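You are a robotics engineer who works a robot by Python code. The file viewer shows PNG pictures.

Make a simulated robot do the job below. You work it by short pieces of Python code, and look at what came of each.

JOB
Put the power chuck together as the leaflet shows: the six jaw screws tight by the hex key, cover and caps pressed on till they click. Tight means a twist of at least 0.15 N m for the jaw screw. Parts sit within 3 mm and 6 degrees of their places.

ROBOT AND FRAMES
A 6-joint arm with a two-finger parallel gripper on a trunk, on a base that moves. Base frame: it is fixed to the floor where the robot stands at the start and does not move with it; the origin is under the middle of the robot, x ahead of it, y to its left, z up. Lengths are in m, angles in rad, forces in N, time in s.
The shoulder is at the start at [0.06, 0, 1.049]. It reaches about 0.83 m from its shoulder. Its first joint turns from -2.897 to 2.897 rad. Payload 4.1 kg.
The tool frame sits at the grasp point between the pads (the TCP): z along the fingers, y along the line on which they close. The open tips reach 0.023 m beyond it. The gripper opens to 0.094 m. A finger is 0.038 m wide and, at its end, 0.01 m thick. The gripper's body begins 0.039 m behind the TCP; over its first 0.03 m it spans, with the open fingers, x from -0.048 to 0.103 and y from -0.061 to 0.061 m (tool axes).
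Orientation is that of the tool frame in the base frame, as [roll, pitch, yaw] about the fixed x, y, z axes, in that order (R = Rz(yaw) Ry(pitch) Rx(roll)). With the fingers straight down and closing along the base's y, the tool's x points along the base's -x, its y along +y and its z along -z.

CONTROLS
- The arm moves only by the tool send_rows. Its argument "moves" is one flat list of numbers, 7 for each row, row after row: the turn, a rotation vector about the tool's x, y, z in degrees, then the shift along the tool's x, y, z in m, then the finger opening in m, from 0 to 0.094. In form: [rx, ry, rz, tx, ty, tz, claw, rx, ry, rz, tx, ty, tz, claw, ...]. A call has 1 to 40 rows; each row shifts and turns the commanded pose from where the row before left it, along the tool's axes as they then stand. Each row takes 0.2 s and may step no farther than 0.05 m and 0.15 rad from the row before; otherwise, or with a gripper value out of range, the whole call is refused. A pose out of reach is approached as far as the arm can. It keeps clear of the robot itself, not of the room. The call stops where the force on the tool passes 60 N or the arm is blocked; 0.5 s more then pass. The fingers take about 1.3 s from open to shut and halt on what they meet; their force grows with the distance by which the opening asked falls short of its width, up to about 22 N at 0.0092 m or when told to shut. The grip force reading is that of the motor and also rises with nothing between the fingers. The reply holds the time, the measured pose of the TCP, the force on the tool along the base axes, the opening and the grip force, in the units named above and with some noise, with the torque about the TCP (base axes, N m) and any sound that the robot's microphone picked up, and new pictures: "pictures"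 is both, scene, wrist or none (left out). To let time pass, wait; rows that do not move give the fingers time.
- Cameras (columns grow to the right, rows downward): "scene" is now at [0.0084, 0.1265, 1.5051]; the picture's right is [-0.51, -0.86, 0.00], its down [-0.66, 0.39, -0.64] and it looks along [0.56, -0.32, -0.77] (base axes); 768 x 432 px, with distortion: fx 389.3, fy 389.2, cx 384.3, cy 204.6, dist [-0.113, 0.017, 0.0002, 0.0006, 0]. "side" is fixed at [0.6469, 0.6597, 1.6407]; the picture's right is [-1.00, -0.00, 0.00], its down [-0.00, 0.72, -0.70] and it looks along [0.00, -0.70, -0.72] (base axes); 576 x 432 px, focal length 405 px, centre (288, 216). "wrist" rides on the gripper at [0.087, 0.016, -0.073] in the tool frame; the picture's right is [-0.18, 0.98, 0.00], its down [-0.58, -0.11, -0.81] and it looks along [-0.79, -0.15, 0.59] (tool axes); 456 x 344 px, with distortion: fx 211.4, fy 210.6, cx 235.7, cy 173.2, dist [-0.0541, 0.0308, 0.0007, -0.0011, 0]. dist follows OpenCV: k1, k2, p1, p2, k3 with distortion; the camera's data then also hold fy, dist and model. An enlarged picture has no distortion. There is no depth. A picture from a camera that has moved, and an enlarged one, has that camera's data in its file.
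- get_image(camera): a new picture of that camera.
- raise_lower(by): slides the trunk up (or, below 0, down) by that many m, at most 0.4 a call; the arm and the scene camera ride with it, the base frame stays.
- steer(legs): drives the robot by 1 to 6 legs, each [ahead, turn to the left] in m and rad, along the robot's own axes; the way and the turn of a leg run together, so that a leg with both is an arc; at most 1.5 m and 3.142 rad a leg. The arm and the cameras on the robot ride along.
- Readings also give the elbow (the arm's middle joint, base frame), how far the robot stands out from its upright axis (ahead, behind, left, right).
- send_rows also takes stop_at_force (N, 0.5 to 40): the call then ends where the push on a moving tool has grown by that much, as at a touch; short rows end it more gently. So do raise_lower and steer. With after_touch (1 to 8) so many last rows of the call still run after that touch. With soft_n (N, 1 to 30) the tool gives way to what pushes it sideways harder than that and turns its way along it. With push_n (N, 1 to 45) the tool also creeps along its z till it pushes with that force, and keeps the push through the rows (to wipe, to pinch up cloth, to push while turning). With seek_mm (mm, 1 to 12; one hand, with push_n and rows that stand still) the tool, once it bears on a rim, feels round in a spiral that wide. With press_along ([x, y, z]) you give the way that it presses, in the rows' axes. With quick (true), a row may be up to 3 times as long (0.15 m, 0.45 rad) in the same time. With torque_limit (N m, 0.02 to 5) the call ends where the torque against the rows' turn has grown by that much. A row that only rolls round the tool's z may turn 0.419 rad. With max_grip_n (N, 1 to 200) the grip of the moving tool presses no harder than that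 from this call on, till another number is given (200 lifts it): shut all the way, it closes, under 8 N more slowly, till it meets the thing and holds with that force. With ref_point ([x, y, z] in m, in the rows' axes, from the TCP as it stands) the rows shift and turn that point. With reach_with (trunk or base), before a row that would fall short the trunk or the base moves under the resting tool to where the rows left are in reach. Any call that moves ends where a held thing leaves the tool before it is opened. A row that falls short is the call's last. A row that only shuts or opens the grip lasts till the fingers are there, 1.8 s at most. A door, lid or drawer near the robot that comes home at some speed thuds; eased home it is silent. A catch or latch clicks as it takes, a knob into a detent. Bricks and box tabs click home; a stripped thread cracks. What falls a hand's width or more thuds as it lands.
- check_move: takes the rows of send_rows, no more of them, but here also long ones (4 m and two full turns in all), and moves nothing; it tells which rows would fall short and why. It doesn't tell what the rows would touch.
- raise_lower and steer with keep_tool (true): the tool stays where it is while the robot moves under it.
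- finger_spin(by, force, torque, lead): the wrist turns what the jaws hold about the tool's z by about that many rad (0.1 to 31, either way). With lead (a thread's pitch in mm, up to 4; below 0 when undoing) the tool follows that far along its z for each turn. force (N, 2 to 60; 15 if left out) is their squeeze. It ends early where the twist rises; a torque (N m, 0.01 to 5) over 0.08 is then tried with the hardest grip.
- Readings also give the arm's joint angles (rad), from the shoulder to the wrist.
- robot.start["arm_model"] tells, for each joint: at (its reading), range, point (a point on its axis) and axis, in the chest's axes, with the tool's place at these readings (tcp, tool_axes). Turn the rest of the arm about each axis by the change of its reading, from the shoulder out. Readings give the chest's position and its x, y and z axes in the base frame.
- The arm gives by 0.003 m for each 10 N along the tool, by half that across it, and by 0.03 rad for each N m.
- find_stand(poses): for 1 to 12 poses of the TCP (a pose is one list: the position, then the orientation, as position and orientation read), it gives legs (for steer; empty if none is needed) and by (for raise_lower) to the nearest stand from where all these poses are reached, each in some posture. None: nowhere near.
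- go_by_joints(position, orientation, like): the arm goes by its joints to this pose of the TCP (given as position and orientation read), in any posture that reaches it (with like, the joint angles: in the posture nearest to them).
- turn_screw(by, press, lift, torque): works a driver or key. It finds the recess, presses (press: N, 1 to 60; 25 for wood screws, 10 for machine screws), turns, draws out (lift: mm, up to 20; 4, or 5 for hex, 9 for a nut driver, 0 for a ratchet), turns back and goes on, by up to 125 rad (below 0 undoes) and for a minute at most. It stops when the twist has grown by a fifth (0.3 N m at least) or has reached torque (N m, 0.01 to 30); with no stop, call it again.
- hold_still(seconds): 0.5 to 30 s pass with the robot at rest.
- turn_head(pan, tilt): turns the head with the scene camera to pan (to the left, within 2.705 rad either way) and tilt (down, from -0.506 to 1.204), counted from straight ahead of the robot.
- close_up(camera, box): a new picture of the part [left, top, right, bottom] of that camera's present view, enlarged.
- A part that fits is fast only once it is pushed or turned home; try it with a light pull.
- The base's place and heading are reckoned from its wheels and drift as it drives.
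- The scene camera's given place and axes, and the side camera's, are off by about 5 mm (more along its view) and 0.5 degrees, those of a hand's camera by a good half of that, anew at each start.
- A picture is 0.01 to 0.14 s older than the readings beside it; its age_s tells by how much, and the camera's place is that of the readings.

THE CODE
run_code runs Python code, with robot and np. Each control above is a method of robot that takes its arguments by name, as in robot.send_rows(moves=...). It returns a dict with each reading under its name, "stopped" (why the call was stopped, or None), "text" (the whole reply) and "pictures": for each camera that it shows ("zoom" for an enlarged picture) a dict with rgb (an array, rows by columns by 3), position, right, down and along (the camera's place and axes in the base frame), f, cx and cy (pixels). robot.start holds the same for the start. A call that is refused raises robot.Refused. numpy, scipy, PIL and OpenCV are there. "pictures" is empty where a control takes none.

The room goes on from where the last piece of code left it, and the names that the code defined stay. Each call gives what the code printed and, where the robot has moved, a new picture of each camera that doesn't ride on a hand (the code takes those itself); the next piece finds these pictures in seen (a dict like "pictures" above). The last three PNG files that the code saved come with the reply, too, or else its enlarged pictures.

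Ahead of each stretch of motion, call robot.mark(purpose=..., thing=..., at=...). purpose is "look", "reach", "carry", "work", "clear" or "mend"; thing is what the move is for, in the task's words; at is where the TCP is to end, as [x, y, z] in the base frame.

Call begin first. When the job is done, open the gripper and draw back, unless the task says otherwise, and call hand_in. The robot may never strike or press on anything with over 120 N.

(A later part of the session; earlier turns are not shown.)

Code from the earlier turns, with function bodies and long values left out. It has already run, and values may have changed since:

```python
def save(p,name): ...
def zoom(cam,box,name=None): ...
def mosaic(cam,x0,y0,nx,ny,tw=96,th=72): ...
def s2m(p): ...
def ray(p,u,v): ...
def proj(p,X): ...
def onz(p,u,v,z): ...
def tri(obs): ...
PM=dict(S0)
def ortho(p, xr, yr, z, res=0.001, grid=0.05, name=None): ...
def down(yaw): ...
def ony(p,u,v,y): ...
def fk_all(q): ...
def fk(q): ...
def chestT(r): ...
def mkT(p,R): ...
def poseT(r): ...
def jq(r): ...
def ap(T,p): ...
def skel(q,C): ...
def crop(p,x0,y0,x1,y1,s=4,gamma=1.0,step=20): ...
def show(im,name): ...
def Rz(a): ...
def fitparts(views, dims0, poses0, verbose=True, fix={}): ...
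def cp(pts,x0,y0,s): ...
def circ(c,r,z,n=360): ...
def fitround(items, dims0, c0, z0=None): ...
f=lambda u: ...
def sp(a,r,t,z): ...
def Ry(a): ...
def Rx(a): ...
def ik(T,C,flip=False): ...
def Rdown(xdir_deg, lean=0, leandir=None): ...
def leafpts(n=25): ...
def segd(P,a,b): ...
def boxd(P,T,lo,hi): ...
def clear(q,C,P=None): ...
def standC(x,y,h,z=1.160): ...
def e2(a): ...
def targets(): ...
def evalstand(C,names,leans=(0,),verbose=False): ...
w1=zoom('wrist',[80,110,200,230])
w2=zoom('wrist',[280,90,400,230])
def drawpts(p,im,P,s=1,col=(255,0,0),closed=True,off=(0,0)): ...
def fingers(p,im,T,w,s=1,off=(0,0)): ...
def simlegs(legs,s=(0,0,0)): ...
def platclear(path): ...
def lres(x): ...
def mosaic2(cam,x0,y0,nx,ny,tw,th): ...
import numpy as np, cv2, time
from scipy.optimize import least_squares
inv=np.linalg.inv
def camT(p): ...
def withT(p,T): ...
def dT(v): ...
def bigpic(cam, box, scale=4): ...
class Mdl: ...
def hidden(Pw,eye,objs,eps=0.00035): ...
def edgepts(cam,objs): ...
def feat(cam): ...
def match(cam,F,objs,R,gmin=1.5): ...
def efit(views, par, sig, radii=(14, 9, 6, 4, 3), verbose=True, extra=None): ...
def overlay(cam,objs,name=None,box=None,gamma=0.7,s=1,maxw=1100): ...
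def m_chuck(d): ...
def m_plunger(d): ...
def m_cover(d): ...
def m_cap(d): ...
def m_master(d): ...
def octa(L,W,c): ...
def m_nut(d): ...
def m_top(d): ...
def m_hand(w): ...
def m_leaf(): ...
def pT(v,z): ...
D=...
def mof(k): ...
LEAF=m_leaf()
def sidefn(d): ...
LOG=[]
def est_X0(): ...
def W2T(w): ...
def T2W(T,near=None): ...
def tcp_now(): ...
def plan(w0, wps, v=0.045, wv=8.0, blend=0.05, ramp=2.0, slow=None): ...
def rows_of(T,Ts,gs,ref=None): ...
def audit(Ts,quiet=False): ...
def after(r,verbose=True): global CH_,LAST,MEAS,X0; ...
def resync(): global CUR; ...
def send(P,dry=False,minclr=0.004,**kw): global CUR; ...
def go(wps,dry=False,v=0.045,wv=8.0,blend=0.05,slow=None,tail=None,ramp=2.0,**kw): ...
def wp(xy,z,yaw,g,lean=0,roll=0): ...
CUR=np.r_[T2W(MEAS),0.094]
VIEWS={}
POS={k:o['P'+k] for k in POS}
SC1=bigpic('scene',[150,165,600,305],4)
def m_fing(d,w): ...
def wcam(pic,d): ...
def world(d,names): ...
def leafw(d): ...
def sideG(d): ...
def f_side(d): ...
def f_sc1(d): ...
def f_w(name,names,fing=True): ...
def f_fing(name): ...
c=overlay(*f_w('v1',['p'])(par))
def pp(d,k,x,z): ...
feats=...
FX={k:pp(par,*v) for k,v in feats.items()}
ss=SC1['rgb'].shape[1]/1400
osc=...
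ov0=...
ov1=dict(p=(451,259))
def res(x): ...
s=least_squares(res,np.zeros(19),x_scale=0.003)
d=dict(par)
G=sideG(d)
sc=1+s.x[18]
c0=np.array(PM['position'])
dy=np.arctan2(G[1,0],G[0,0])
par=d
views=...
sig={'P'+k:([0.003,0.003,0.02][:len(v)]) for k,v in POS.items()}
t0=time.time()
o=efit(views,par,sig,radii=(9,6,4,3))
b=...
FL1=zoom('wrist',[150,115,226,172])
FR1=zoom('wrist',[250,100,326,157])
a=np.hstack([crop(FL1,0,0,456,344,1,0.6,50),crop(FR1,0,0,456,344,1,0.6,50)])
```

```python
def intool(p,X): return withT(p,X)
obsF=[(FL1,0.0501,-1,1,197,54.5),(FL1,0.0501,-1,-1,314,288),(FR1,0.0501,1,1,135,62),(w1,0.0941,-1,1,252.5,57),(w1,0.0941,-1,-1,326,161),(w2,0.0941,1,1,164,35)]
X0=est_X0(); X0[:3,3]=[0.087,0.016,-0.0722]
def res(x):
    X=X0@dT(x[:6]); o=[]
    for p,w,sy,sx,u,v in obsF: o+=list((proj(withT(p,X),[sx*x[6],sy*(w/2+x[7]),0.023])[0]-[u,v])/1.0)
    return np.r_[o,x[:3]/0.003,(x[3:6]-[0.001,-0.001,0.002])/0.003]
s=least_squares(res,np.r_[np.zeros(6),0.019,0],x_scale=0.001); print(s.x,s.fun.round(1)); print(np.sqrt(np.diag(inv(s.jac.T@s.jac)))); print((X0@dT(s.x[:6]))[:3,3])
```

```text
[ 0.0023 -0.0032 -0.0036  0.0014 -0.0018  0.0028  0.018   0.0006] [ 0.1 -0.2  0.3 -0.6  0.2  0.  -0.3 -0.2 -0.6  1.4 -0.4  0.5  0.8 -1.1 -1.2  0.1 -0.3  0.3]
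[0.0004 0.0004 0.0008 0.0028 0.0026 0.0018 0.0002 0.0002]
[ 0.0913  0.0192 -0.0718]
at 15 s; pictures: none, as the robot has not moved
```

```python
DIMS=list(D)
def scaled(d):
    s=d.get('sc',1.0); return {k:d[k]*s for k in DIMS}
def world(d,names):
    ds=scaled(d); return [(mof(k)(ds),pT(d['P'+k],d['zt'])) for k in names]
def fing_extra(d):
    X=X0@dT(d['dw']); o=[]
    for p,w,sy,sx,u,v in obsF: o+=list((proj(withT(p,X),[sx*d['fx']/1000,sy*(w/2+d['fy']/1000),d['fz']/1000])[0]-[u,v])/1.0)
    return np.array(o)
VIEWS['v0']=(VIEWS['v0'][0],camT(VIEWS['v0'][0])@inv(X0),0.094); VIEWS['v1']=(VIEWS['v1'][0],camT(VIEWS['v1'][0])@inv(X0),0.05)
par={k:v for k,v in o.items() if k!='_sd'}; par.update(sc=1.0,fx=18.,fz=23.,fy=0.6)
views=[(PM,f_side),(SC1,f_sc1),(VIEWS['v0'][0],f_w('v0',list(POS))),(VIEWS['v1'][0],f_w('v1',['p']))]
sig.update(sc=0.01,fx=1,fz=0.7,fy=0.5,pR=0.3,pH=0.5,pHb=0.5,pr=0.3,ph=0.3)
o=efit(views,par,sig,radii=(8,5,3,3),extra=fing_extra)
for k in ('zt','sc','ds','dc','dw','fx','fz','fy','Pp','Pch','pR','pH','pHb','pr'): print(k,np.round(o[k],4),np.round(o['_sd'][k],4))
```

```text
fit: ['1706/1960 med0.41', '1109/1193 med0.30', '1009/1119 med0.36', '133/147 med0.39']
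zt 0.8478 0.001
sc 1.0043 0.001
ds [-0.0099 -0.0061  0.0039 -0.0028  0.0192  0.0125] [0.0009 0.001  0.001  0.0008 0.0007 0.0007]
dc [-0.0023  0.0058 -0.0093 -0.0038  0.0056 -0.0028] [0.0012 0.0013 0.0008 0.0013 0.0012 0.0008]
dw [ 0.002  -0.0033 -0.0027  0.0022  0.0002  0.0035] [0.0001 0.0006 0.0007 0.0009 0.0004 0.0007]
fx 17.9107 0.1192
fz 23.057 0.6668
fy 0.4231 0.1451
Pp [ 0.6668 -0.3665] [0.0003 0.0004]
Pch [ 0.4571 -0.2232 -0.2767] [0.0003 0.0005 0.0013]
pR 29.1072 0.0796
pH 23.0079 0.2084
pHb 33.6378 0.2105
pr 14.8427 0.076
at 15 s; pictures: none, as the robot has not moved
```

```python
CAL={k:v for k,v in o.items() if k!='_sd'}
LP=ap(sideG(CAL),leafpts()); ZT=CAL['zt']
MEAS=camT(VIEWS['v1'][0])@inv(X0); print(T2W(MEAS),CUR)
pxy=CAL['Pp']
robot.mark(purpose='reach',thing='plunger',at=[*pxy,0.8965])
r=go([wp(pxy+[-0.001,0],0.925,137,0.046),wp(pxy+[-0.001,0],0.8965,137,0.046)],v=0.025,blend=0.02)
p=bigpic('wrist',[120,70,340,215],4); VIEWS['v2']=(p,MEAS.copy(),0.046)
overlay(*f_w('v2',['p'])(CAL),'a.png');
```

```text
[  0.6813  -0.3566   0.9649 137.024    0.1115  -0.1983] [  0.6796  -0.3566   0.965  137.       0.       0.       0.05  ]
t 16.4 tcp [  0.6686  -0.3654   0.8978 137.0158   0.1216  -0.1458] err mm [2.8 1.1 1.3] deg [-0.15 -0.12 -0.02] F [-1.4, -0.6, 0.0] M [0.02, -0.02, 0.03] w 0.0461 0.0 cz 1.1586  
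   >> joints allow a turn about the tool's z of: [2.967, -2.967]
at 16 s; pictures: scene, side, a.png
```

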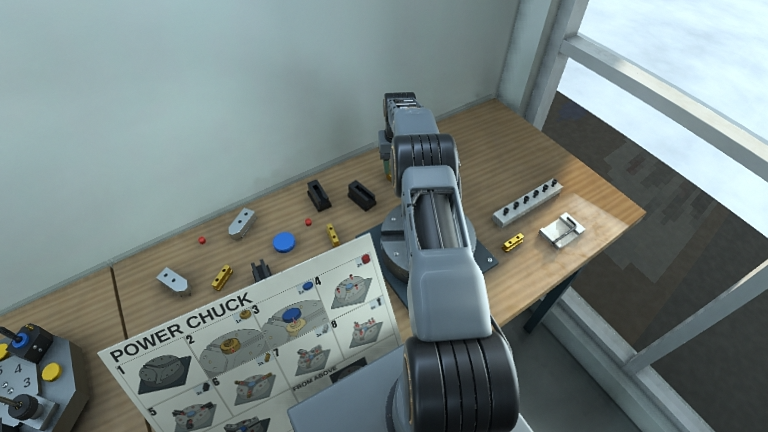

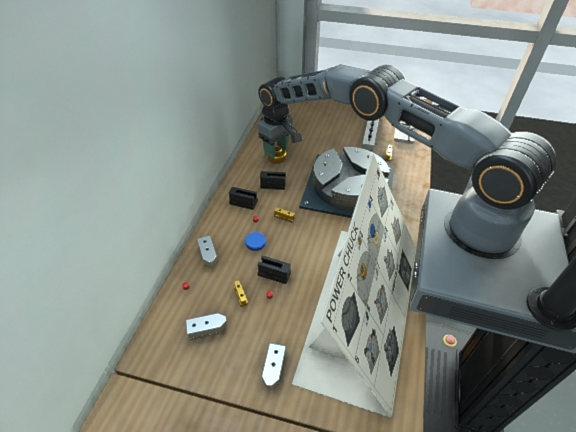

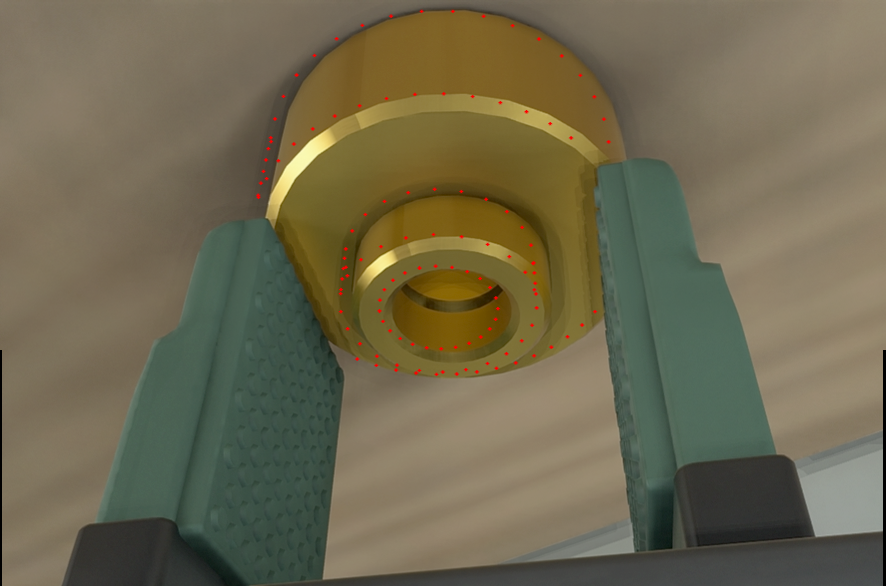

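```python
def relfit(name,k,radii=(16,10,6,4,3)):
    pic,T,w=VIEWS[name]; par=dict(CAL); par['q']=np.zeros(3)
    fn=lambda d:(wcam(pic,d),[(mof(k)(scaled(d)),mkT(d['q'],np.eye(3))@pT(d['P'+k],d['zt'])),(m_hand(w),T)])
    o=efit([(pic,fn)],par,dict(q=[0.005]*3),radii); return o['q']*1000,o['_sd']['q']*1000
print(relfit('v1','p'),relfit('v2','p'))
print('reading',LAST['position'],'cam-derived',MEAS[:3,3],'cmd',CUR[:3])
print('fk',(chestT(LAST)@fk(jq(LAST)))[:3,3], LAST['chest position'])
for a,b in LOG: print((inv(a)@b)[:3,3])
```

```text
fit: ['132/147 med0.41']
fit: ['109/120 med0.48']
(array([ 0.0145, -0.025 , -0.088 ]), array([0.0782, 0.1442, 0.3098])) (array([1.1911, 1.8153, 1.3669]), array([0.069 , 0.0998, 0.1449]))
reading [0.6681, -0.3674, 0.8981] cam-derived [ 0.6686 -0.3654  0.8978] cmd [ 0.6658 -0.3665  0.8965]
fk [ 0.6678 -0.3671  0.899 ] [0.1633, 0.0926, 1.1586]
[ 0.0874  0.018  -0.0712]
[ 0.0862  0.0161 -0.0719]
[ 0.0869  0.0149 -0.0716]
[ 0.0881  0.0178 -0.0719]
at 16 s; pictures: none, as the robot has not moved
```

```python
VIEWS['v0']=(VIEWS['v0'][0],W2T([0.5478,0.2475,1.2329,161.5503,-0.0452,0.0283]),0.094)
VIEWS['v1']=(VIEWS['v1'][0],W2T([*(POS['p']+[-0.004,0.004]),0.965,137,0,0]),0.05)
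VIEWS['v2']=(VIEWS['v2'][0],W2T(CUR),0.046)
def wcam(pic,d,T): return withT(pic,T@X0@dT(d['dw']))
def f_w(name,names):
    pic,T,w=VIEWS[name]
    return lambda d:(wcam(pic,d,T@dT(d.get('e'+name,np.zeros(6)))),world(d,names)+[leafw(d),(m_hand(w),T@dT(d.get('e'+name,np.zeros(6))))])
par=dict(CAL); dlt=VIEWS['v1'][1][:3,3]-(camT(VIEWS['v1'][0])@inv(X0))[:3,3]; par['Pp']=par['Pp']+dlt[:2]
for v in ('v0','v1','v2'): par['e'+v]=np.zeros(6); sig['e'+v]=[0.0003]*3+[0.002]*3
views=[(PM,f_side),(SC1,f_sc1),(VIEWS['v0'][0],f_w('v0',list(POS))),(VIEWS['v1'][0],f_w('v1',['p'])),(VIEWS['v2'][0],f_w('v2',['p']))]
o=efit(views,par,sig,radii=(10,6,4,3,3),extra=fing_extra)
for k in ('zt','sc','ds','dw','fz','Pp','Pch','pR','pH','pHb','pr','ev0','ev1','ev2'): print(k,np.round(o[k],4),np.round(o['_sd'][k],4))
CAL={k:v for k,v in o.items() if k!='_sd'}
print(ap(inv(W2T(CUR)),[*CAL['Pp'],CAL['zt']+CAL['pH']/1000]))
```

```text
fit: ['1708/1960 med0.40', '1111/1194 med0.31', '1005/1123 med0.35', '127/147 med0.40', '111/120 med0.32']
zt 0.8482 0.0009
sc 1.0035 0.001
ds [-0.0101 -0.0066  0.0044 -0.0031  0.0206  0.014 ] [0.001  0.001  0.0011 0.0008 0.0008 0.0009]
dw [ 0.0022 -0.0032 -0.003   0.0026 -0.001   0.0045] [0.0002 0.0006 0.0007 0.0016 0.0017 0.0013]
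fz 23.0706 0.6669
Pp [ 0.6648 -0.366 ] [0.0004 0.0005]
Pch [ 0.4557 -0.2225 -0.2789] [0.0003 0.0005 0.0015]
pR 29.0884 0.0744
pH 23.0347 0.152
pHb 33.7419 0.1669
pr 14.8959 0.0538
ev0 [ 0.      0.0001  0.      0.0007 -0.0001  0.0006] [0.0003 0.0003 0.0003 0.0015 0.0016 0.0015]
ev1 [ 0.      0.0003  0.0001 -0.0016 -0.0002  0.0001] [0.0002 0.0002 0.0003 0.0018 0.0018 0.002 ]
ev2 [-0.0002 -0.0003 -0.0001 -0.0004  0.0003 -0.    ] [0.0002 0.0002 0.0002 0.0018 0.0017 0.002 ]
[ 0.0011 -0.0002  0.0253]
at 16 s; pictures: none, as the robot has not moved
```

```python
def grip(g,n=1,**kw):
    return send(np.array([np.r_[CUR[:6],g]]*n),**kw)
cxy=CAL['Pch'][:2]
robot.mark(purpose='carry',thing='plunger',at=[*cxy,0.942])
r=grip(0.0)
p0=CUR[:2].copy()
r=go([wp(p0,1.0,137,0),wp(cxy+[0.001,0],1.0,130,0),wp(cxy+[0.001,0],0.977,130,0)],v=0.04,blend=[0.04,0.02])
def snap(name,box=(0,0,456,225),scale=3):
    p=bigpic('wrist',list(box),scale); VIEWS[name]=(p,W2T(CUR),LAST['gripper_width']); return p
p=snap('v3')
def held(d,k,T): return (mof(k)(scaled(d)),T@d['H0']@dT(d['h']))
def f_h(name,names,k):
    pic,T0,w=VIEWS[name]
    def fn(d):
        T=T0@dT(d.get('e'+name,np.zeros(6))); return wcam(pic,d,T),world(d,names)+[held(d,k,T),(m_hand(w),T)]
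    return fn
CAL['H0']=inv(VIEWS['v2'][1])@pT(CAL['Pp'],CAL['zt']); CAL['h']=np.zeros(6)
overlay(*f_h('v3',['ch'],'p')(CAL),'a.png',maxw=1400);
```

```text
t 17.3 tcp [  0.6686  -0.3655   0.8979 137.0253   0.1601  -0.1567] err mm [2.9 1.  1.4] deg [-0.16 -0.16 -0.03] F [0.6, -0.2, 0.3] M [0.01, -0.02, 0.0] w 0.0293 22.0 cz 1.1586  
   >> mean force: [0.12, 0.22, 0.38] | joints allow a turn about the tool's z of: [2.967, -2.967]
rows 11 leaf clr 0.060 joint margin [2.29 0.76 0.44 2.86 0.84 2.97] max dq 0.26
t 20.0 tcp [  0.4579  -0.2224   0.9787 130.0653  -0.0731   0.0293] err mm [1.2 0.  1.7] deg [ 0.03  0.07 -0.07] F [-0.1, 1.6, -4.3] M [-0.03, -0.01, -0.01] w 0.0289 21.8 cz 1.1586  
   >> joints allow a turn about the tool's z of: [2.967, -2.967]
at 20 s; pictures: scene, side, a.png
```

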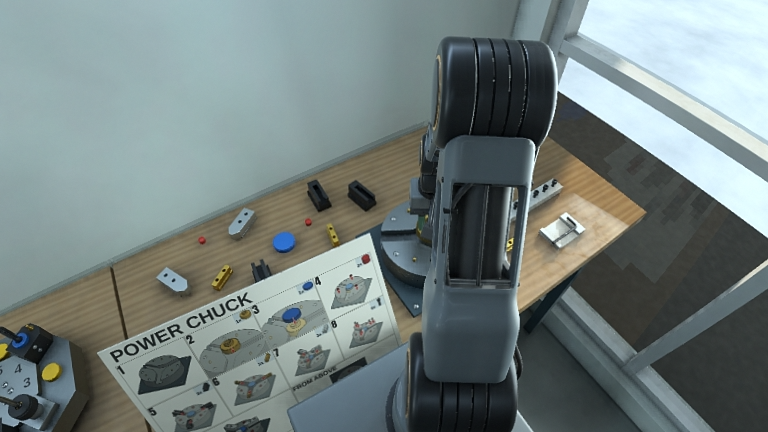

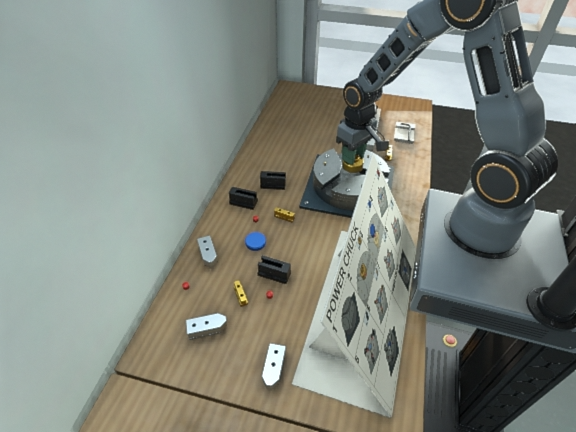

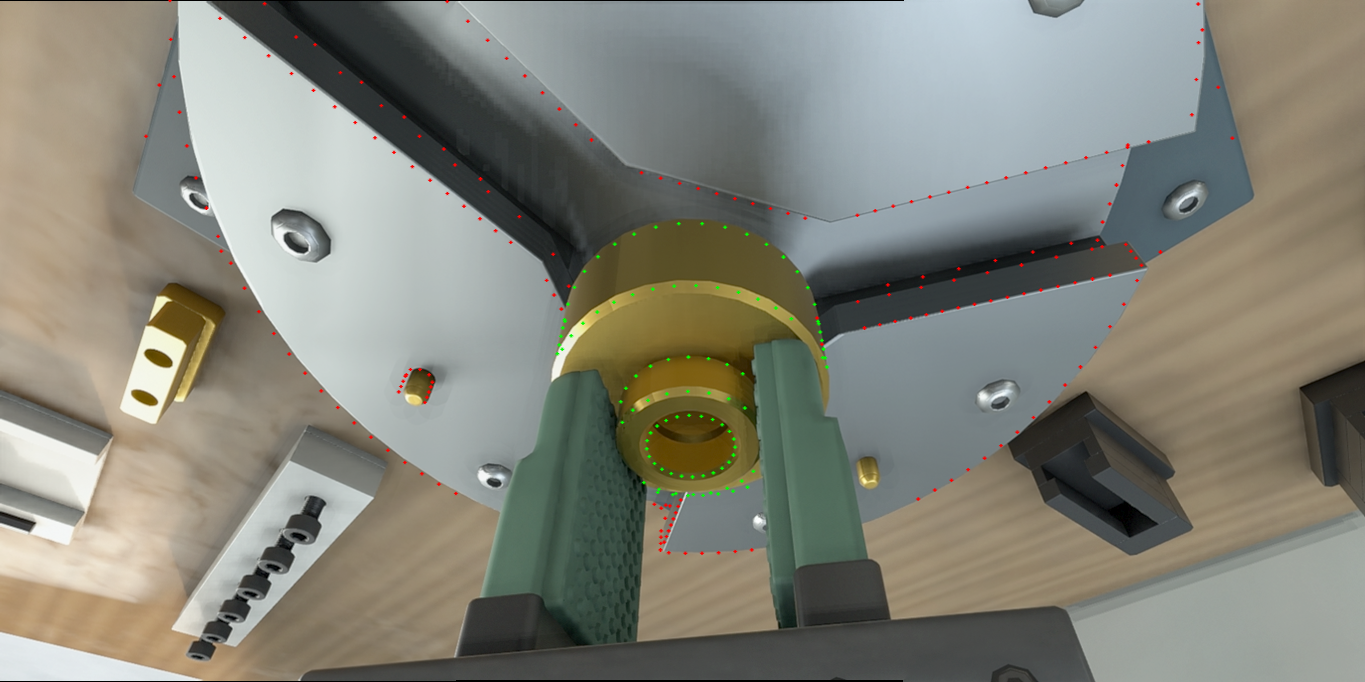

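```python
SIDE={}
def sidesnap(name,box=(296,130,400,222)):
    p=bigpic('side',list(box),6); SIDE[name]=(p,W2T(CUR),LAST['gripper_width']); return p
def scam(pic,d): return withT(pic,camT(PM)@dT(d['ds']))
def f_sh(name,names,k):
    pic,T0,w=SIDE[name]
    def fn(d):
        T=T0@dT(d.get('e'+name,np.zeros(6))); return scam(pic,d),world(d,names)+([held(d,k,T)] if k else [])+[(m_hand(w),T),leafw(d)]
    return fn
sidesnap('v3')
par=dict(CAL); par['ev3']=np.zeros(6); sig['ev3']=[0.0005]*3+[0.002]*3; sig['h']=[0.001]*3+[0.01,0.01,1e-6]
sig.update(cR=0.5,cw=0.5,cw2=0.5,cri=0.7,cHt=0.7,cHm=0.7,cHf=0.7,crn=0.7,cnr=0.3,cHn=0.7,cB=1,chb=0.5)
views=[(PM,f_side),(SC1,f_sc1),(VIEWS['v0'][0],f_w('v0',list(POS))),(VIEWS['v1'][0],f_w('v1',['p'])),(VIEWS['v2'][0],f_w('v2',['p'])),(VIEWS['v3'][0],f_h('v3',['ch','nC','mB'],'p')),(SIDE['v3'][0],f_sh('v3',['ch'],'p'))]
o=efit(views,par,sig,radii=(12,8,5,3,3),extra=fing_extra)
for k in ('zt','sc','ds','dw','fz','Pch','ev3','h'): print(k,np.round(o[k],4),np.round(o['_sd'][k],4))
print({k:round(float(v),1) for k,v in scaled(o).items() if k[0] in 'cp'})
CAL={k:v for k,v in o.items() if k!='_sd'}
Th=held(CAL,'p',W2T(CUR)@dT(CAL['ev3']))[1]; print(Th[:3,3],Th[:3,2],CAL['Pch'])
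overlay(*f_h('v3',['ch','nC','mB'],'p')(CAL),'a.png',maxw=1400); overlay(*f_sh('v3',['ch'],'p')(CAL),'b.png',s=1.5);
```

```text
fit: ['1721/1960 med0.37', '1111/1194 med0.30', '1019/1128 med0.34', '130/147 med0.42', '110/119 med0.27', '546/584 med0.32', '328/347 med0.26']
zt 0.8484 0.0007
sc 1.0035 0.0011
ds [-0.0091 -0.0067  0.0042 -0.0031  0.0198  0.0144] [0.0009 0.0009 0.0009 0.0007 0.0007 0.0008]
dw [ 0.0021 -0.003  -0.0034  0.0025 -0.0004  0.004 ] [0.0002 0.0005 0.0006 0.0013 0.0014 0.0011]
fz 22.8908 0.5765
Pch [ 0.4558 -0.2214 -0.2795] [0.0003 0.0004 0.0011]
ev3 [ 0.0003 -0.0004 -0.0005  0.0004  0.0001 -0.0008] [0.0003 0.0003 0.0003 0.0012 0.0013 0.0013]
h [-0.0004  0.0005 -0.0004  0.0005 -0.0019  0.    ] [0.0003 0.0003 0.0006 0.0038 0.0037 0.    ]
{'cR': 104.9, 'cw': 29.3, 'cw2': 39.7, 'cri': 34.1, 'cHt': 69.2, 'cHm': 57.5, 'cHf': 45.4, 'crn': 76.1, 'cnr': 3.0, 'cHn': 78.3, 'chb': 10.0, 'cB': 119.8, 'pR': 29.2, 'pH': 23.1, 'pr': 15.0, 'pHb': 33.9, 'pc': 1.5, 'ph': 8.9}
[ 0.455  -0.2213  0.9288] [-0.0016 -0.0001  1.    ] [ 0.4558 -0.2214 -0.2795]
at 20 s; pictures: a.png, b.png
```

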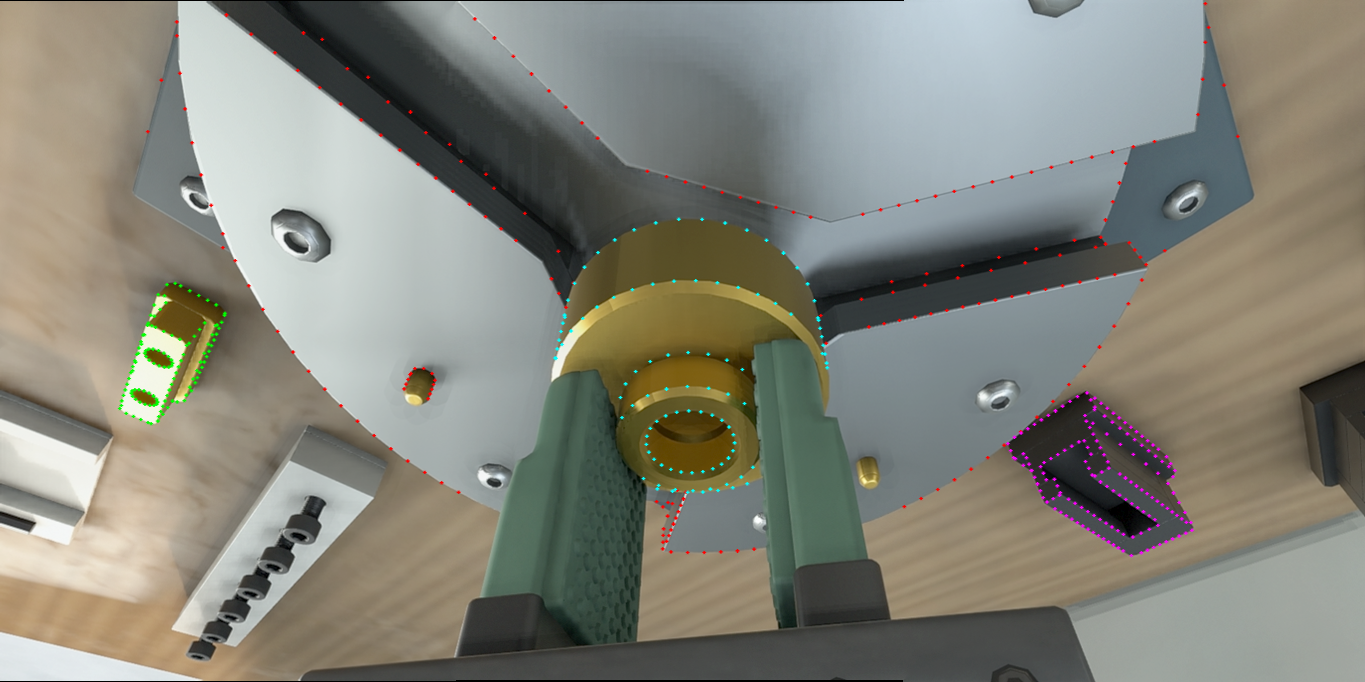

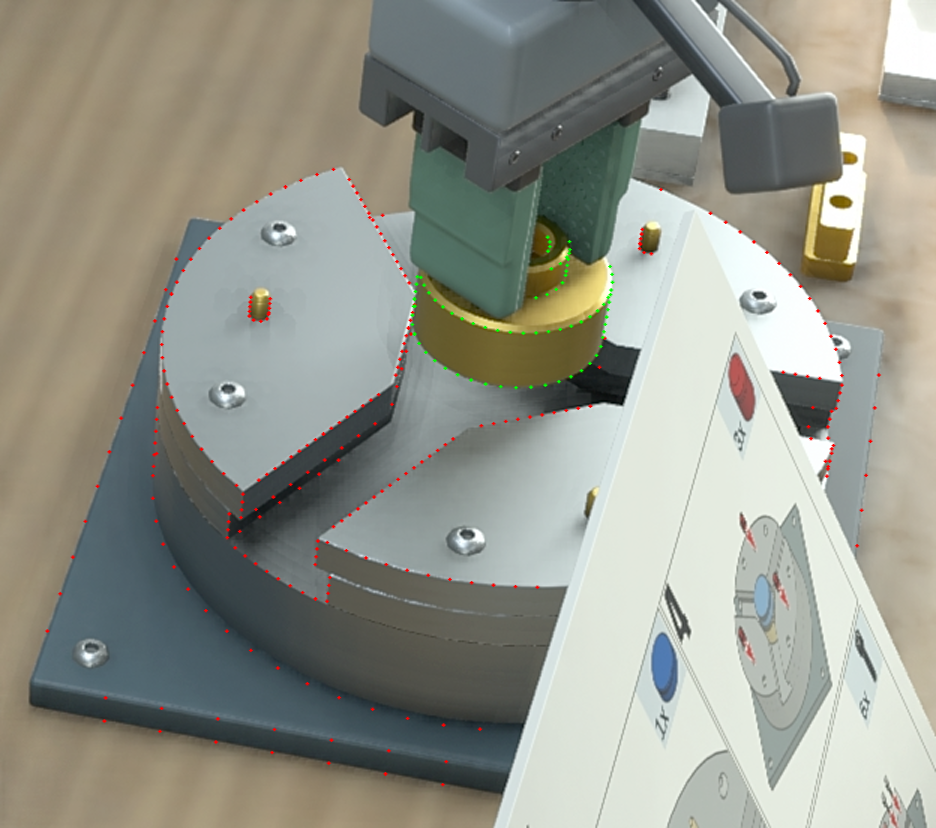

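```python
dxy=CAL['Pch'][:2]-Th[:2,3]; dz=CAL['zt']+scaled(CAL)['cHf']/1000-Th[2,3]; print(dxy,dz)
q=CUR[:2]+dxy; z0=CUR[2]
r=go([wp(q,z0-0.006,130,0),wp(q,z0+dz,130,0)],v=0.005,blend=0.002,ramp=1,tail=[0,0],stop_at_force=8)
```

```text
[ 0.0008 -0.0001] -0.03499258824763518
rows 11 leaf clr 0.087 joint margin [2.29 1.5  0.44 2.86 1.46 2.98] max dq 0.01
t 22.6 tcp [  0.4583  -0.223    0.9446 130.123   -0.0069   0.0647] err mm [ 0.8 -0.4  2.6] deg [ 0.06  0.01 -0.12] F [-0.4, 0.8, -2.7] M [-0.02, -0.05, 0.01] w 0.0289 22.4 cz 1.1586 STOP: stopped in row 11: the force on the tool changed by as much as was asked; the commanded pose now lies on the row's line, as far along as the tool got
   >> mean force: [-0.63, 0.66, 3.42] | joints allow a turn about the tool's z of: [2.967, -2.967] | stopped in row 11: the force on the tool changed by as much as was asked; the commanded pose now lies on the row's line, as far along as the tool got
at 23 s; pictures: scene, side
```

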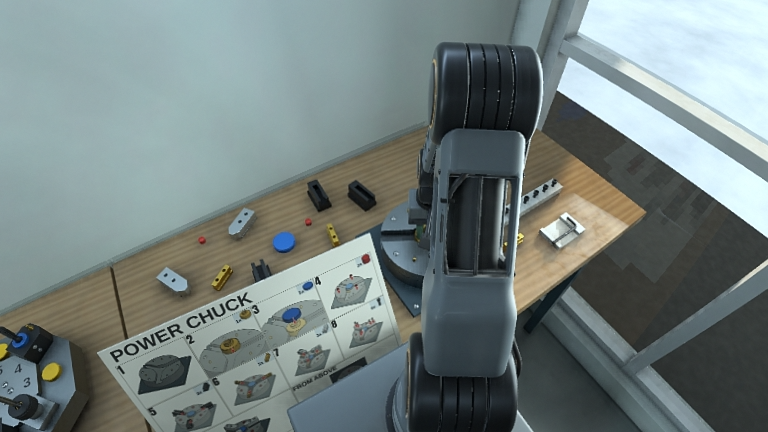

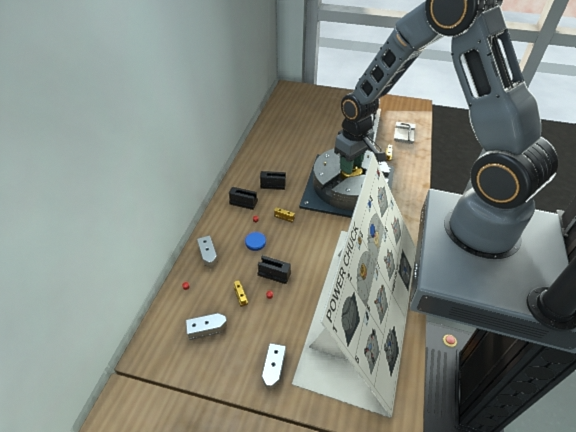

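```python
CUR=np.array([*q,z0+dz,130,0,0,0.])
def send(P,dry=False,minclr=0.004,**kw):
    global CUR
    Ts=[W2T(w) for w in P]; c=audit(Ts,quiet=not dry and len(P)<8)
    if dry: return
    assert c>minclr,'clearance'
    import re
    for i in range(0,len(P),40):
        Q=np.vstack([CUR,P[i:i+40]]); mv=rows_of(W2T(CUR),Ts[i:i+40],P[i:i+40,6]); r=robot.send_rows(moves=mv,**kw); CUR=np.array(Q[-1])
        if r['stopped']:
            m=re.search(r'row (\d+)',r['stopped']); k=int(m.group(1)) if m else len(Q)-1; a,b=Q[k-1],Q[k]; X=np.array(r['position'])-BIAS; dd=b[:3]-a[:3]
            t=np.clip((X-a[:3])@dd/(dd@dd),-1,1) if dd@dd>1e-10 else 1; CUR=a+t*(b-a); CUR[6]=b[6]
            after(r); print('   CUR',CUR); break
        if i+40>=len(P): after(r)
    return r
BIAS=np.array([0.0012,0,0.0012])
p=snap('v4'); sidesnap('v4')
par=dict(CAL); par['ev4']=np.zeros(6)
o=efit([(p,f_h('v4',['ch'],'p')),(SIDE['v4'][0],f_sh('v4',['ch'],'p'))],par,dict(ev4=[0.0015]*3+[0.002]*3,h=[0.001]*3+[0.01,0.01,1e-6]),radii=(10,6,4,3))
print(o['ev4'],o['h']); Th=held(o,'p',W2T(CUR)@dT(o['ev4']))[1]; print(Th[:3,3],Th[:3,2],CAL['Pch'],CAL['zt']+scaled(CAL)['cHf']/1000)
overlay(*f_h('v4',['ch'],'p')(o),'a.png',maxw=1100);
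```

```text
fit: ['272/289 med0.25', '278/300 med0.29']
[-0.0008  0.0003 -0.0014  0.0009  0.0014 -0.0009] [-0.0004  0.0005 -0.0003 -0.0023 -0.004  -0.    ]
[ 0.4569 -0.2217  0.8948] [-0.0021  0.0022  1.    ] [ 0.4558 -0.2214 -0.2795] 0.8938188950117276
at 23 s; pictures: a.png
```

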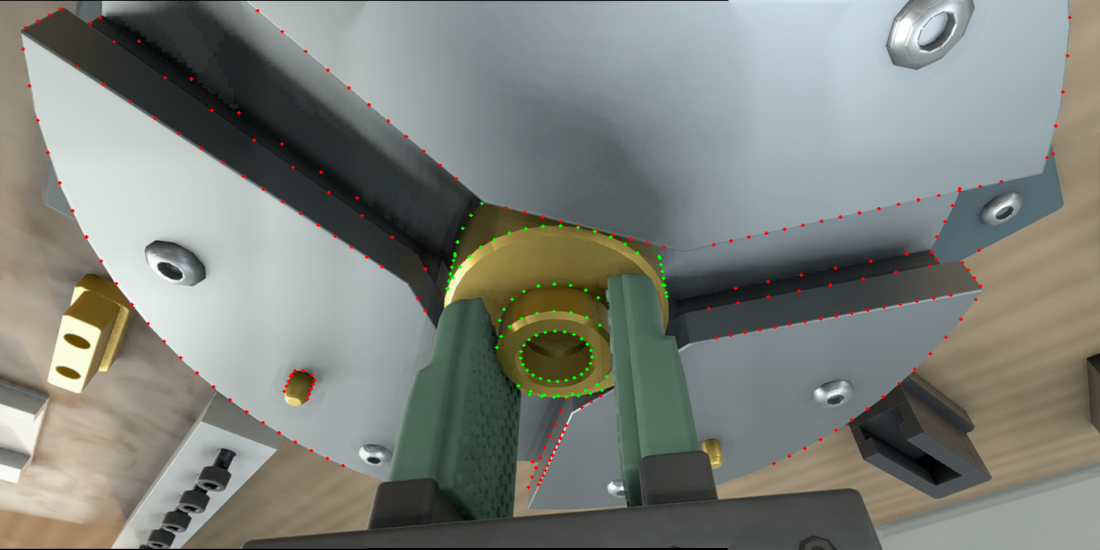

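```python
robot.mark(purpose='clear',thing='plunger',at=[*CUR[:2],0.99])
r=grip(0.05)
p=snap('v5')
vxy=CAL['Pc']
robot.mark(purpose='reach',thing='cover',at=[*vxy,0.875])
wps=[wp(CUR[:2],1.0,130,0.06),wp([0.62,-0.15],1.0,150,0.072),wp(vxy,0.97,165,0.072),wp(vxy,0.925,165,0.072)]
r=go(wps,blend=[0.03,0.08,0.04])
p=snap('v6'); PS1=bigpic('side',[296,130,400,222],6)
overlay(*f_w('v6',['c','k1','mC','mA','tC','k3','nB','k2'])(CAL),'a.png',maxw=1100);
```

```text
t 23.4 tcp [  0.4583  -0.223    0.9445 130.1215   0.0135   0.0669] err mm [ 0.8 -0.5  2.5] deg [ 0.07 -0.01 -0.12] F [-1.0, -0.1, -0.7] M [0.04, 0.01, 0.03] w 0.0498 0.2 cz 1.1586  
   >> mean force: [-0.04, -0.01, -0.85] | joints allow a turn about the tool's z of: [2.967, -2.967]
rows 12 leaf clr 0.055 joint margin [2.29 1.19 0.44 2.86 1.23 2.92] max dq 0.10
t 26.3 tcp [  0.7221  -0.0169   0.9287 164.9765  -0.0226   0.2687] err mm [1.6 0.  3.7] deg [0.27 0.02 0.02] F [-0.5, -0.7, -0.3] M [-0.02, 0.04, 0.01] w 0.0712 0.2 cz 1.1586  
   >> joints allow a turn about the tool's z of: [2.793, -2.967]
at 26 s; pictures: scene, side, a.png
```

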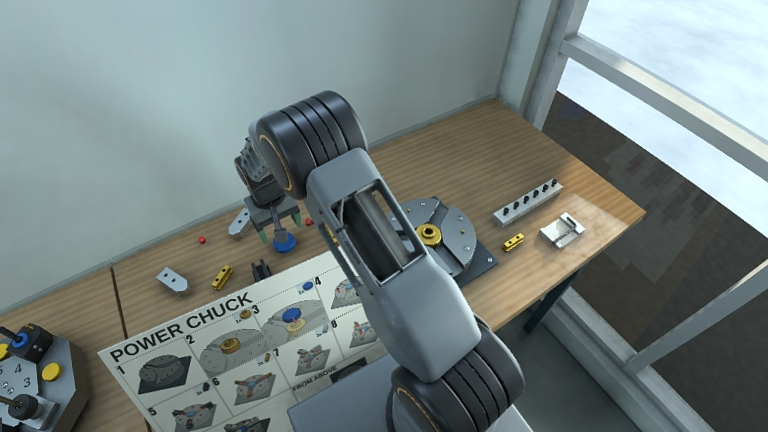

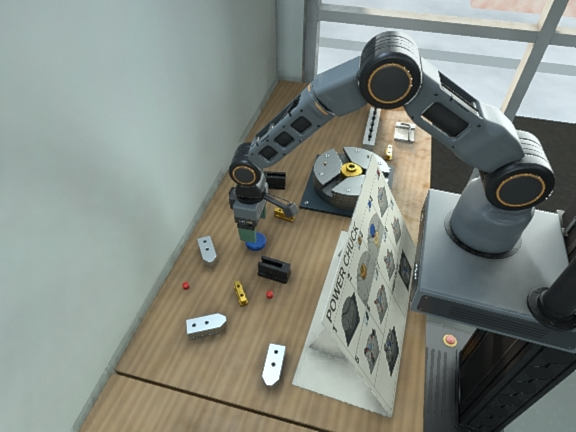

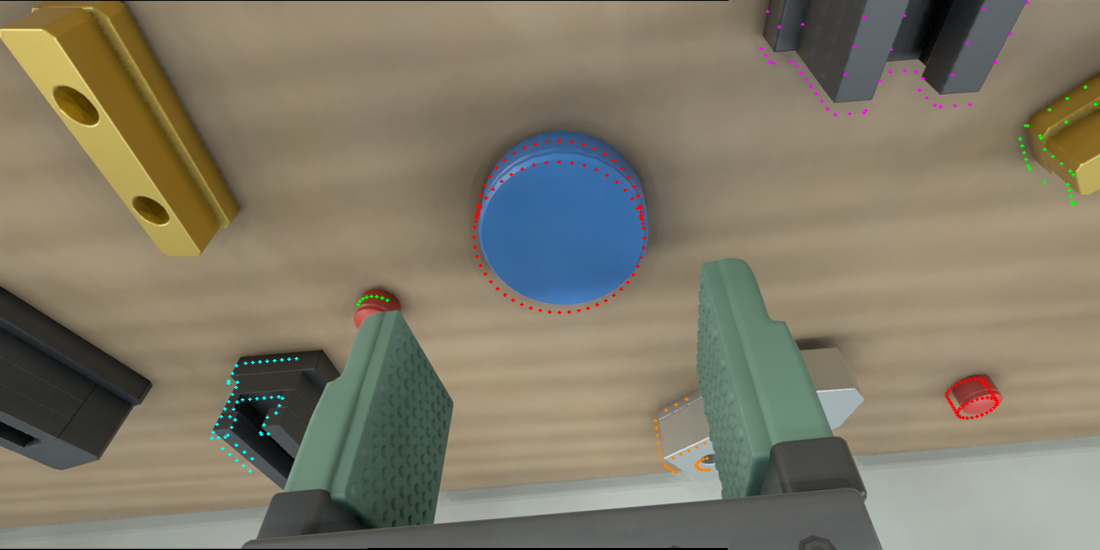

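```python
SC2=bigpic('scene',[400,165,600,300],5)
def wcam(pic,d,T):
    c=withT(pic,T@X0@dT(d['dw'])); c['f']=pic['f']*d.get('fw',1.0); return c
def plugT(d): return pT(d['Pp2'],d['zt']+scaled(d)['cHf']/1000)
def addp(fn):
    def g(d):
        c,ob=fn(d); return c,ob+[(m_plunger(scaled(d)),plugT(d))]
    return g
def f_sc2(d): return withT(SC2,camT(SC1)@dT(d['dc'])),world(d,['nC'])+[(m_chuck(scaled(d)),pT(d['Pch'],d['zt']))]
def f_ps1(d): return scam(PS1,d),world(d,['ch'])+[leafw(d)]
par=dict(CAL); par.update(Pp2=np.array([0.4569,-0.2217]),fw=1.0,ev4=o['ev4'],ev5=o['ev4'],ev6=np.array([-0.001,0.0005,-0.0025,0,0,0]))
sig.update(Pp2=[0.002,0.002],fw=0.002,ev4=[0.002]*3+[0.002]*3,ev5=[0.002]*3+[0.002]*3,ev6=[0.002]*3+[0.003]*3,vR=0.5,vH=0.5,kR=0.3,kH=0.5)
for k in ('mL','mW','mWf','mH','mhf','mws','mwt','mhl','mhs','mLs','nL','nW','nWf','nH','nhf','nhr','tL','tLb','tW','tH','thr','tn','th1'): sig[k]=0.4
views=[(PM,f_side),(SC1,f_sc1),(VIEWS['v0'][0],f_w('v0',list(POS))),(VIEWS['v1'][0],f_w('v1',['p'])),(VIEWS['v2'][0],f_w('v2',['p'])),(VIEWS['v3'][0],f_h('v3',['ch','nC','mB'],'p')),(SIDE['v3'][0],f_sh('v3',['ch'],'p')),
 (VIEWS['v5'][0],addp(f_w('v5',['ch','nC','mB']))),(PS1,addp(f_ps1)),(SC2,addp(f_sc2)),(VIEWS['v6'][0],f_w('v6',['c','k1','mC','mA','mB','nA','tC','k3','nB']))]
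t0=time.time(); o=efit(views,par,sig,radii=(10,6,4,3,3),extra=fing_extra); print(time.time()-t0)
for k in ('zt','sc','fw','dw','fz','Pch','Pp2','ev0','ev1','ev2','ev3','ev5','ev6','Pc'): print(k,np.round(o[k],4),np.round(o['_sd'][k],4))
print({k:round(float(v),1) for k,v in scaled(o).items()})
CAL={k:v for k,v in o.items() if k!='_sd'}
overlay(*views[7][1](CAL),'a.png',maxw=1100); overlay(*views[9][1](CAL),'b.png',maxw=1100);
```

```text
fit: ['1843/1959 med0.25', '1166/1195 med0.18', '1071/1128 med0.27', '131/147 med0.40', '109/119 med0.30', '555/584 med0.27', '328/348 med0.26', '524/555 med0.28', '432/455 med0.34', '489/579 med0.25', '420/449 med0.34']
111.66486930847168
zt 0.8484 0.0007
sc 1.0037 0.002
fw 1.0006 0.0008
dw [ 0.0022 -0.003  -0.0037  0.0025 -0.0011  0.0034] [0.0002 0.0005 0.0006 0.0011 0.0012 0.001 ]
fz 22.8847 0.5752
Pch [ 0.4557 -0.2213 -0.2792] [0.0003 0.0004 0.0009]
Pp2 [ 0.4568 -0.2219] [0.0003 0.0004]
ev0 [-0.0001  0.0002  0.0002  0.0003  0.0004  0.001 ] [0.0003 0.0003 0.0003 0.001  0.0012 0.001 ]
ev1 [ 0.      0.0004  0.     -0.0024 -0.0007  0.0001] [0.0002 0.0002 0.0002 0.0017 0.0017 0.002 ]
ev2 [-0.0003 -0.0003 -0.0001 -0.0017  0.0012 -0.    ] [0.0002 0.0002 0.0002 0.0017 0.0017 0.002 ]
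ev3 [ 0.0002 -0.0004 -0.0006  0.0001  0.0005 -0.0011] [0.0002 0.0003 0.0002 0.001  0.0011 0.001 ]
ev5 [-0.0009  0.0001 -0.0014 -0.0001  0.0008 -0.0016] [0.0002 0.0003 0.0003 0.001  0.0011 0.001 ]
ev6 [-0.0014 -0.0008 -0.0016  0.0055 -0.0012  0.0021] [0.0003 0.0003 0.0003 0.0011 0.0013 0.0011]
Pc [ 0.7199 -0.0164] [0.0004 0.0004]
{'cR': 104.9, 'cw': 29.3, 'cw2': 39.2, 'cri': 34.1, 'cHt': 69.4, 'cHm': 57.7, 'cHf': 46.0, 'crn': 76.1, 'cnr': 3.0, 'cHn': 78.3, 'chb': 10.2, 'cB': 119.7, 'pR': 29.2, 'pH': 23.3, 'pr': 15.0, 'pHb': 34.1, 'pc': 1.5, 'ph': 8.9, 'vR': 25.9, 'vH': 14.0, 'kR': 7.4, 'kH': 11.3, 'nhr': 4.0, 'thr': 4.5, 'tg': 13.0, 'mL': 72.9, 'mW': 27.7, 'mWf': 37.9, 'mH': 39.2, 'mhf': 10.5, 'mws': 12.8, 'mwt': 19.0, 'mhl': 30.2, 'mhs': 21.1, 'mLs': 55.8, 'mc': 1.6, 'mcf': 2.6, 'nL': 55.5, 'nW': 11.7, 'nWf': 17.8, 'nH': 22.3, 'nhf': 7.7, 'nh': 13.1, 'nc': 1.5, 'ncf': 2.0, 'tL': 80.9, 'tLb': 66.8, 'tW': 31.8, 'tH': 27.0, 'tn': 9.8, 'th1': 14.9, 'th2': 41.0}
at 26 s; pictures: a.png, b.png
```

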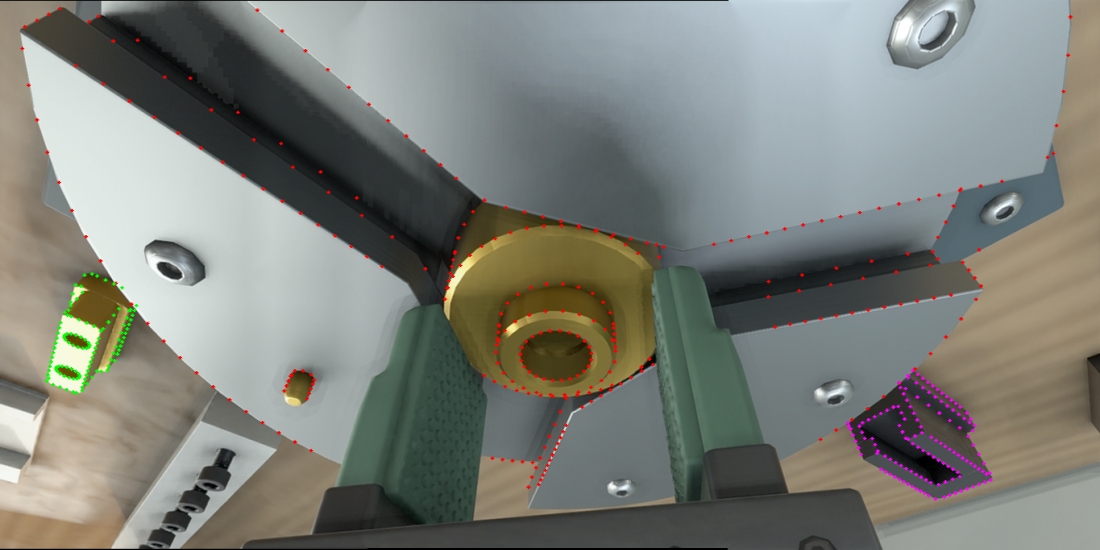

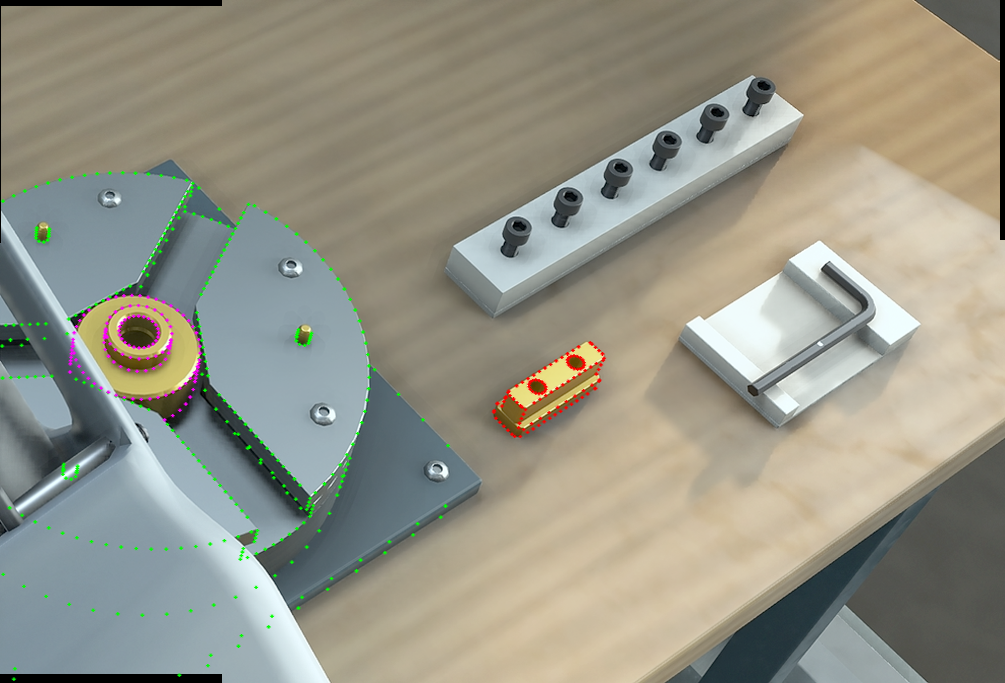

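```python
def relocate(e,rot=True):
    global CUR
    e=np.array(e,float)
    if not rot: e[3:]=0
    CUR=np.r_[T2W(W2T(CUR)@dT(e),CUR[3]),CUR[6]]
DS=scaled(CAL); ZT=CAL['zt']
relocate(CAL['ev6'],rot=False); vxy=CAL['Pc']
r=go([wp(vxy,0.895,165,0.07),wp(vxy,ZT+0.0265,165,0.066)],v=0.025,blend=0.015)
Tg=W2T(CUR)
robot.mark(purpose='carry',thing='cover',at=[*CAL['Pp2'],0.945])
r=grip(0.0)
CAL['H0']=inv(Tg)@pT(vxy,ZT); CAL['h']=np.zeros(6)
zb=ZT+(DS['cHf']+DS['pHb'])/1000; print('boss top',zb)
r=go([wp(vxy,0.99,165,0),wp([0.58,-0.17],0.995,145,0),wp(CAL['Pp2'],0.99,135,0),wp(CAL['Pp2'],zb+0.0265+0.012,135,0)],v=0.04,blend=[0.05,0.06,0.02])
p=snap('v7'); sidesnap('v7')
def locfit(name,names,k,hs=(0.001,0.001,0.001,0.01,0.01,1e-6),es=(0.0015,0.003),radii=(14,9,6,4,3),side=True,add=addp,more={}):
    par=dict(CAL); par['e'+name]=np.zeros(6); sg={'e'+name:[es[0]]*3+[es[1]]*3}; sg.update(more)
    if k: sg['h']=list(hs)
    vs=[(VIEWS[name][0],add(f_h(name,names,k) if k else f_w(name,names)))]
    if side and name in SIDE: vs.append((SIDE[name][0],add(f_sh(name,names,k))))
    o=efit(vs,par,sg,radii=radii); e=o['e'+name]
    print('e mm',(e[:3]*1000).round(1),'deg',np.degrees(e[3:]).round(2),'sd',(o['_sd']['e'+name][:3]*1000).round(2))
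    if k: print('h mm',(o['h'][:3]*1000).round(1),'deg',np.degrees(o['h'][3:]).round(2),'sd',(o['_sd']['h'][:3]*1000).round(2),np.degrees(o['_sd']['h'][3:]).round(2))
    return o,vs
o,vs=locfit('v7',['ch','nC','mB'],'c')
Th=held(o,'c',W2T(CUR)@dT(o['ev7']))[1]; print(Th[:3,3],Th[:3,2],CAL['Pp2'])
overlay(*vs[0][1](o),'a.png',maxw=1100); overlay(*vs[1][1](o),'b.png',box=[150,60,520,360],s=2);
```

```text
t 27.5 tcp [  0.7193  -0.0155   0.8763 164.9306  -0.1893   0.2208] err mm [-0.6  0.9  1.4] deg [0.22 0.19 0.07] F [-0.5, -0.8, -0.5] M [0.0, 0.01, 0.02] w 0.0664 0.0 cz 1.1586  
   >> joints allow a turn about the tool's z of: [2.793, -2.967]
t 28.7 tcp [  0.7205  -0.0155   0.876  164.953   -0.012    0.0374] err mm [0.6 0.9 1.1] deg [0.04 0.01 0.05] F [0.1, -0.1, 0.8] M [0.0, 0.03, -0.02] w 0.0505 21.7 cz 1.1586  
   >> mean force: [-0.28, -0.1, 0.23] | joints allow a turn about the tool's z of: [2.793, -2.967]
boss top 0.9284706156761974
rows 14 leaf clr 0.057 joint margin [2.29 1.1  0.44 2.86 1.21 2.89] max dq 0.09
t 30.4 tcp [  0.6889  -0.0504   0.992  160.4054  -0.0461  -0.1037] err mm [5.4 6.  0.7] deg [-0.1   0.05 -0.62] F [0.5, 0.1, 0.7] M [0.03, -0.02, -0.01] w 0.0027 0.1 cz 1.1574 STOP: stopped in row 7: the held thing left the tool; the commanded pose is now the measured one
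   >> joints allow a turn about the tool's z of: [2.793, -2.967] | stopped in row 7: the held thing left the tool; the commanded pose is now the measured one
   CUR [  0.6835  -0.0564   0.9913 159.7891   0.       0.       0.    ]
fit: ['53/218 med0.83', '548/583 med0.35']
e mm [-1.   0.5 -0.1] deg [-0.02 -0.02 -0.06] sd [0.76 1.   0.94]
h mm [-0.4  0.3 -0.3] deg [-0.05 -0.03  0.  ] sd [0.5  0.47 0.79] [0.53 0.54 0.  ]
[ 0.6842 -0.056   0.9646] [-0.0009  0.0006  1.    ] [ 0.4568 -0.2219]
at 30 s; pictures: scene, side, a.png, b.png
```

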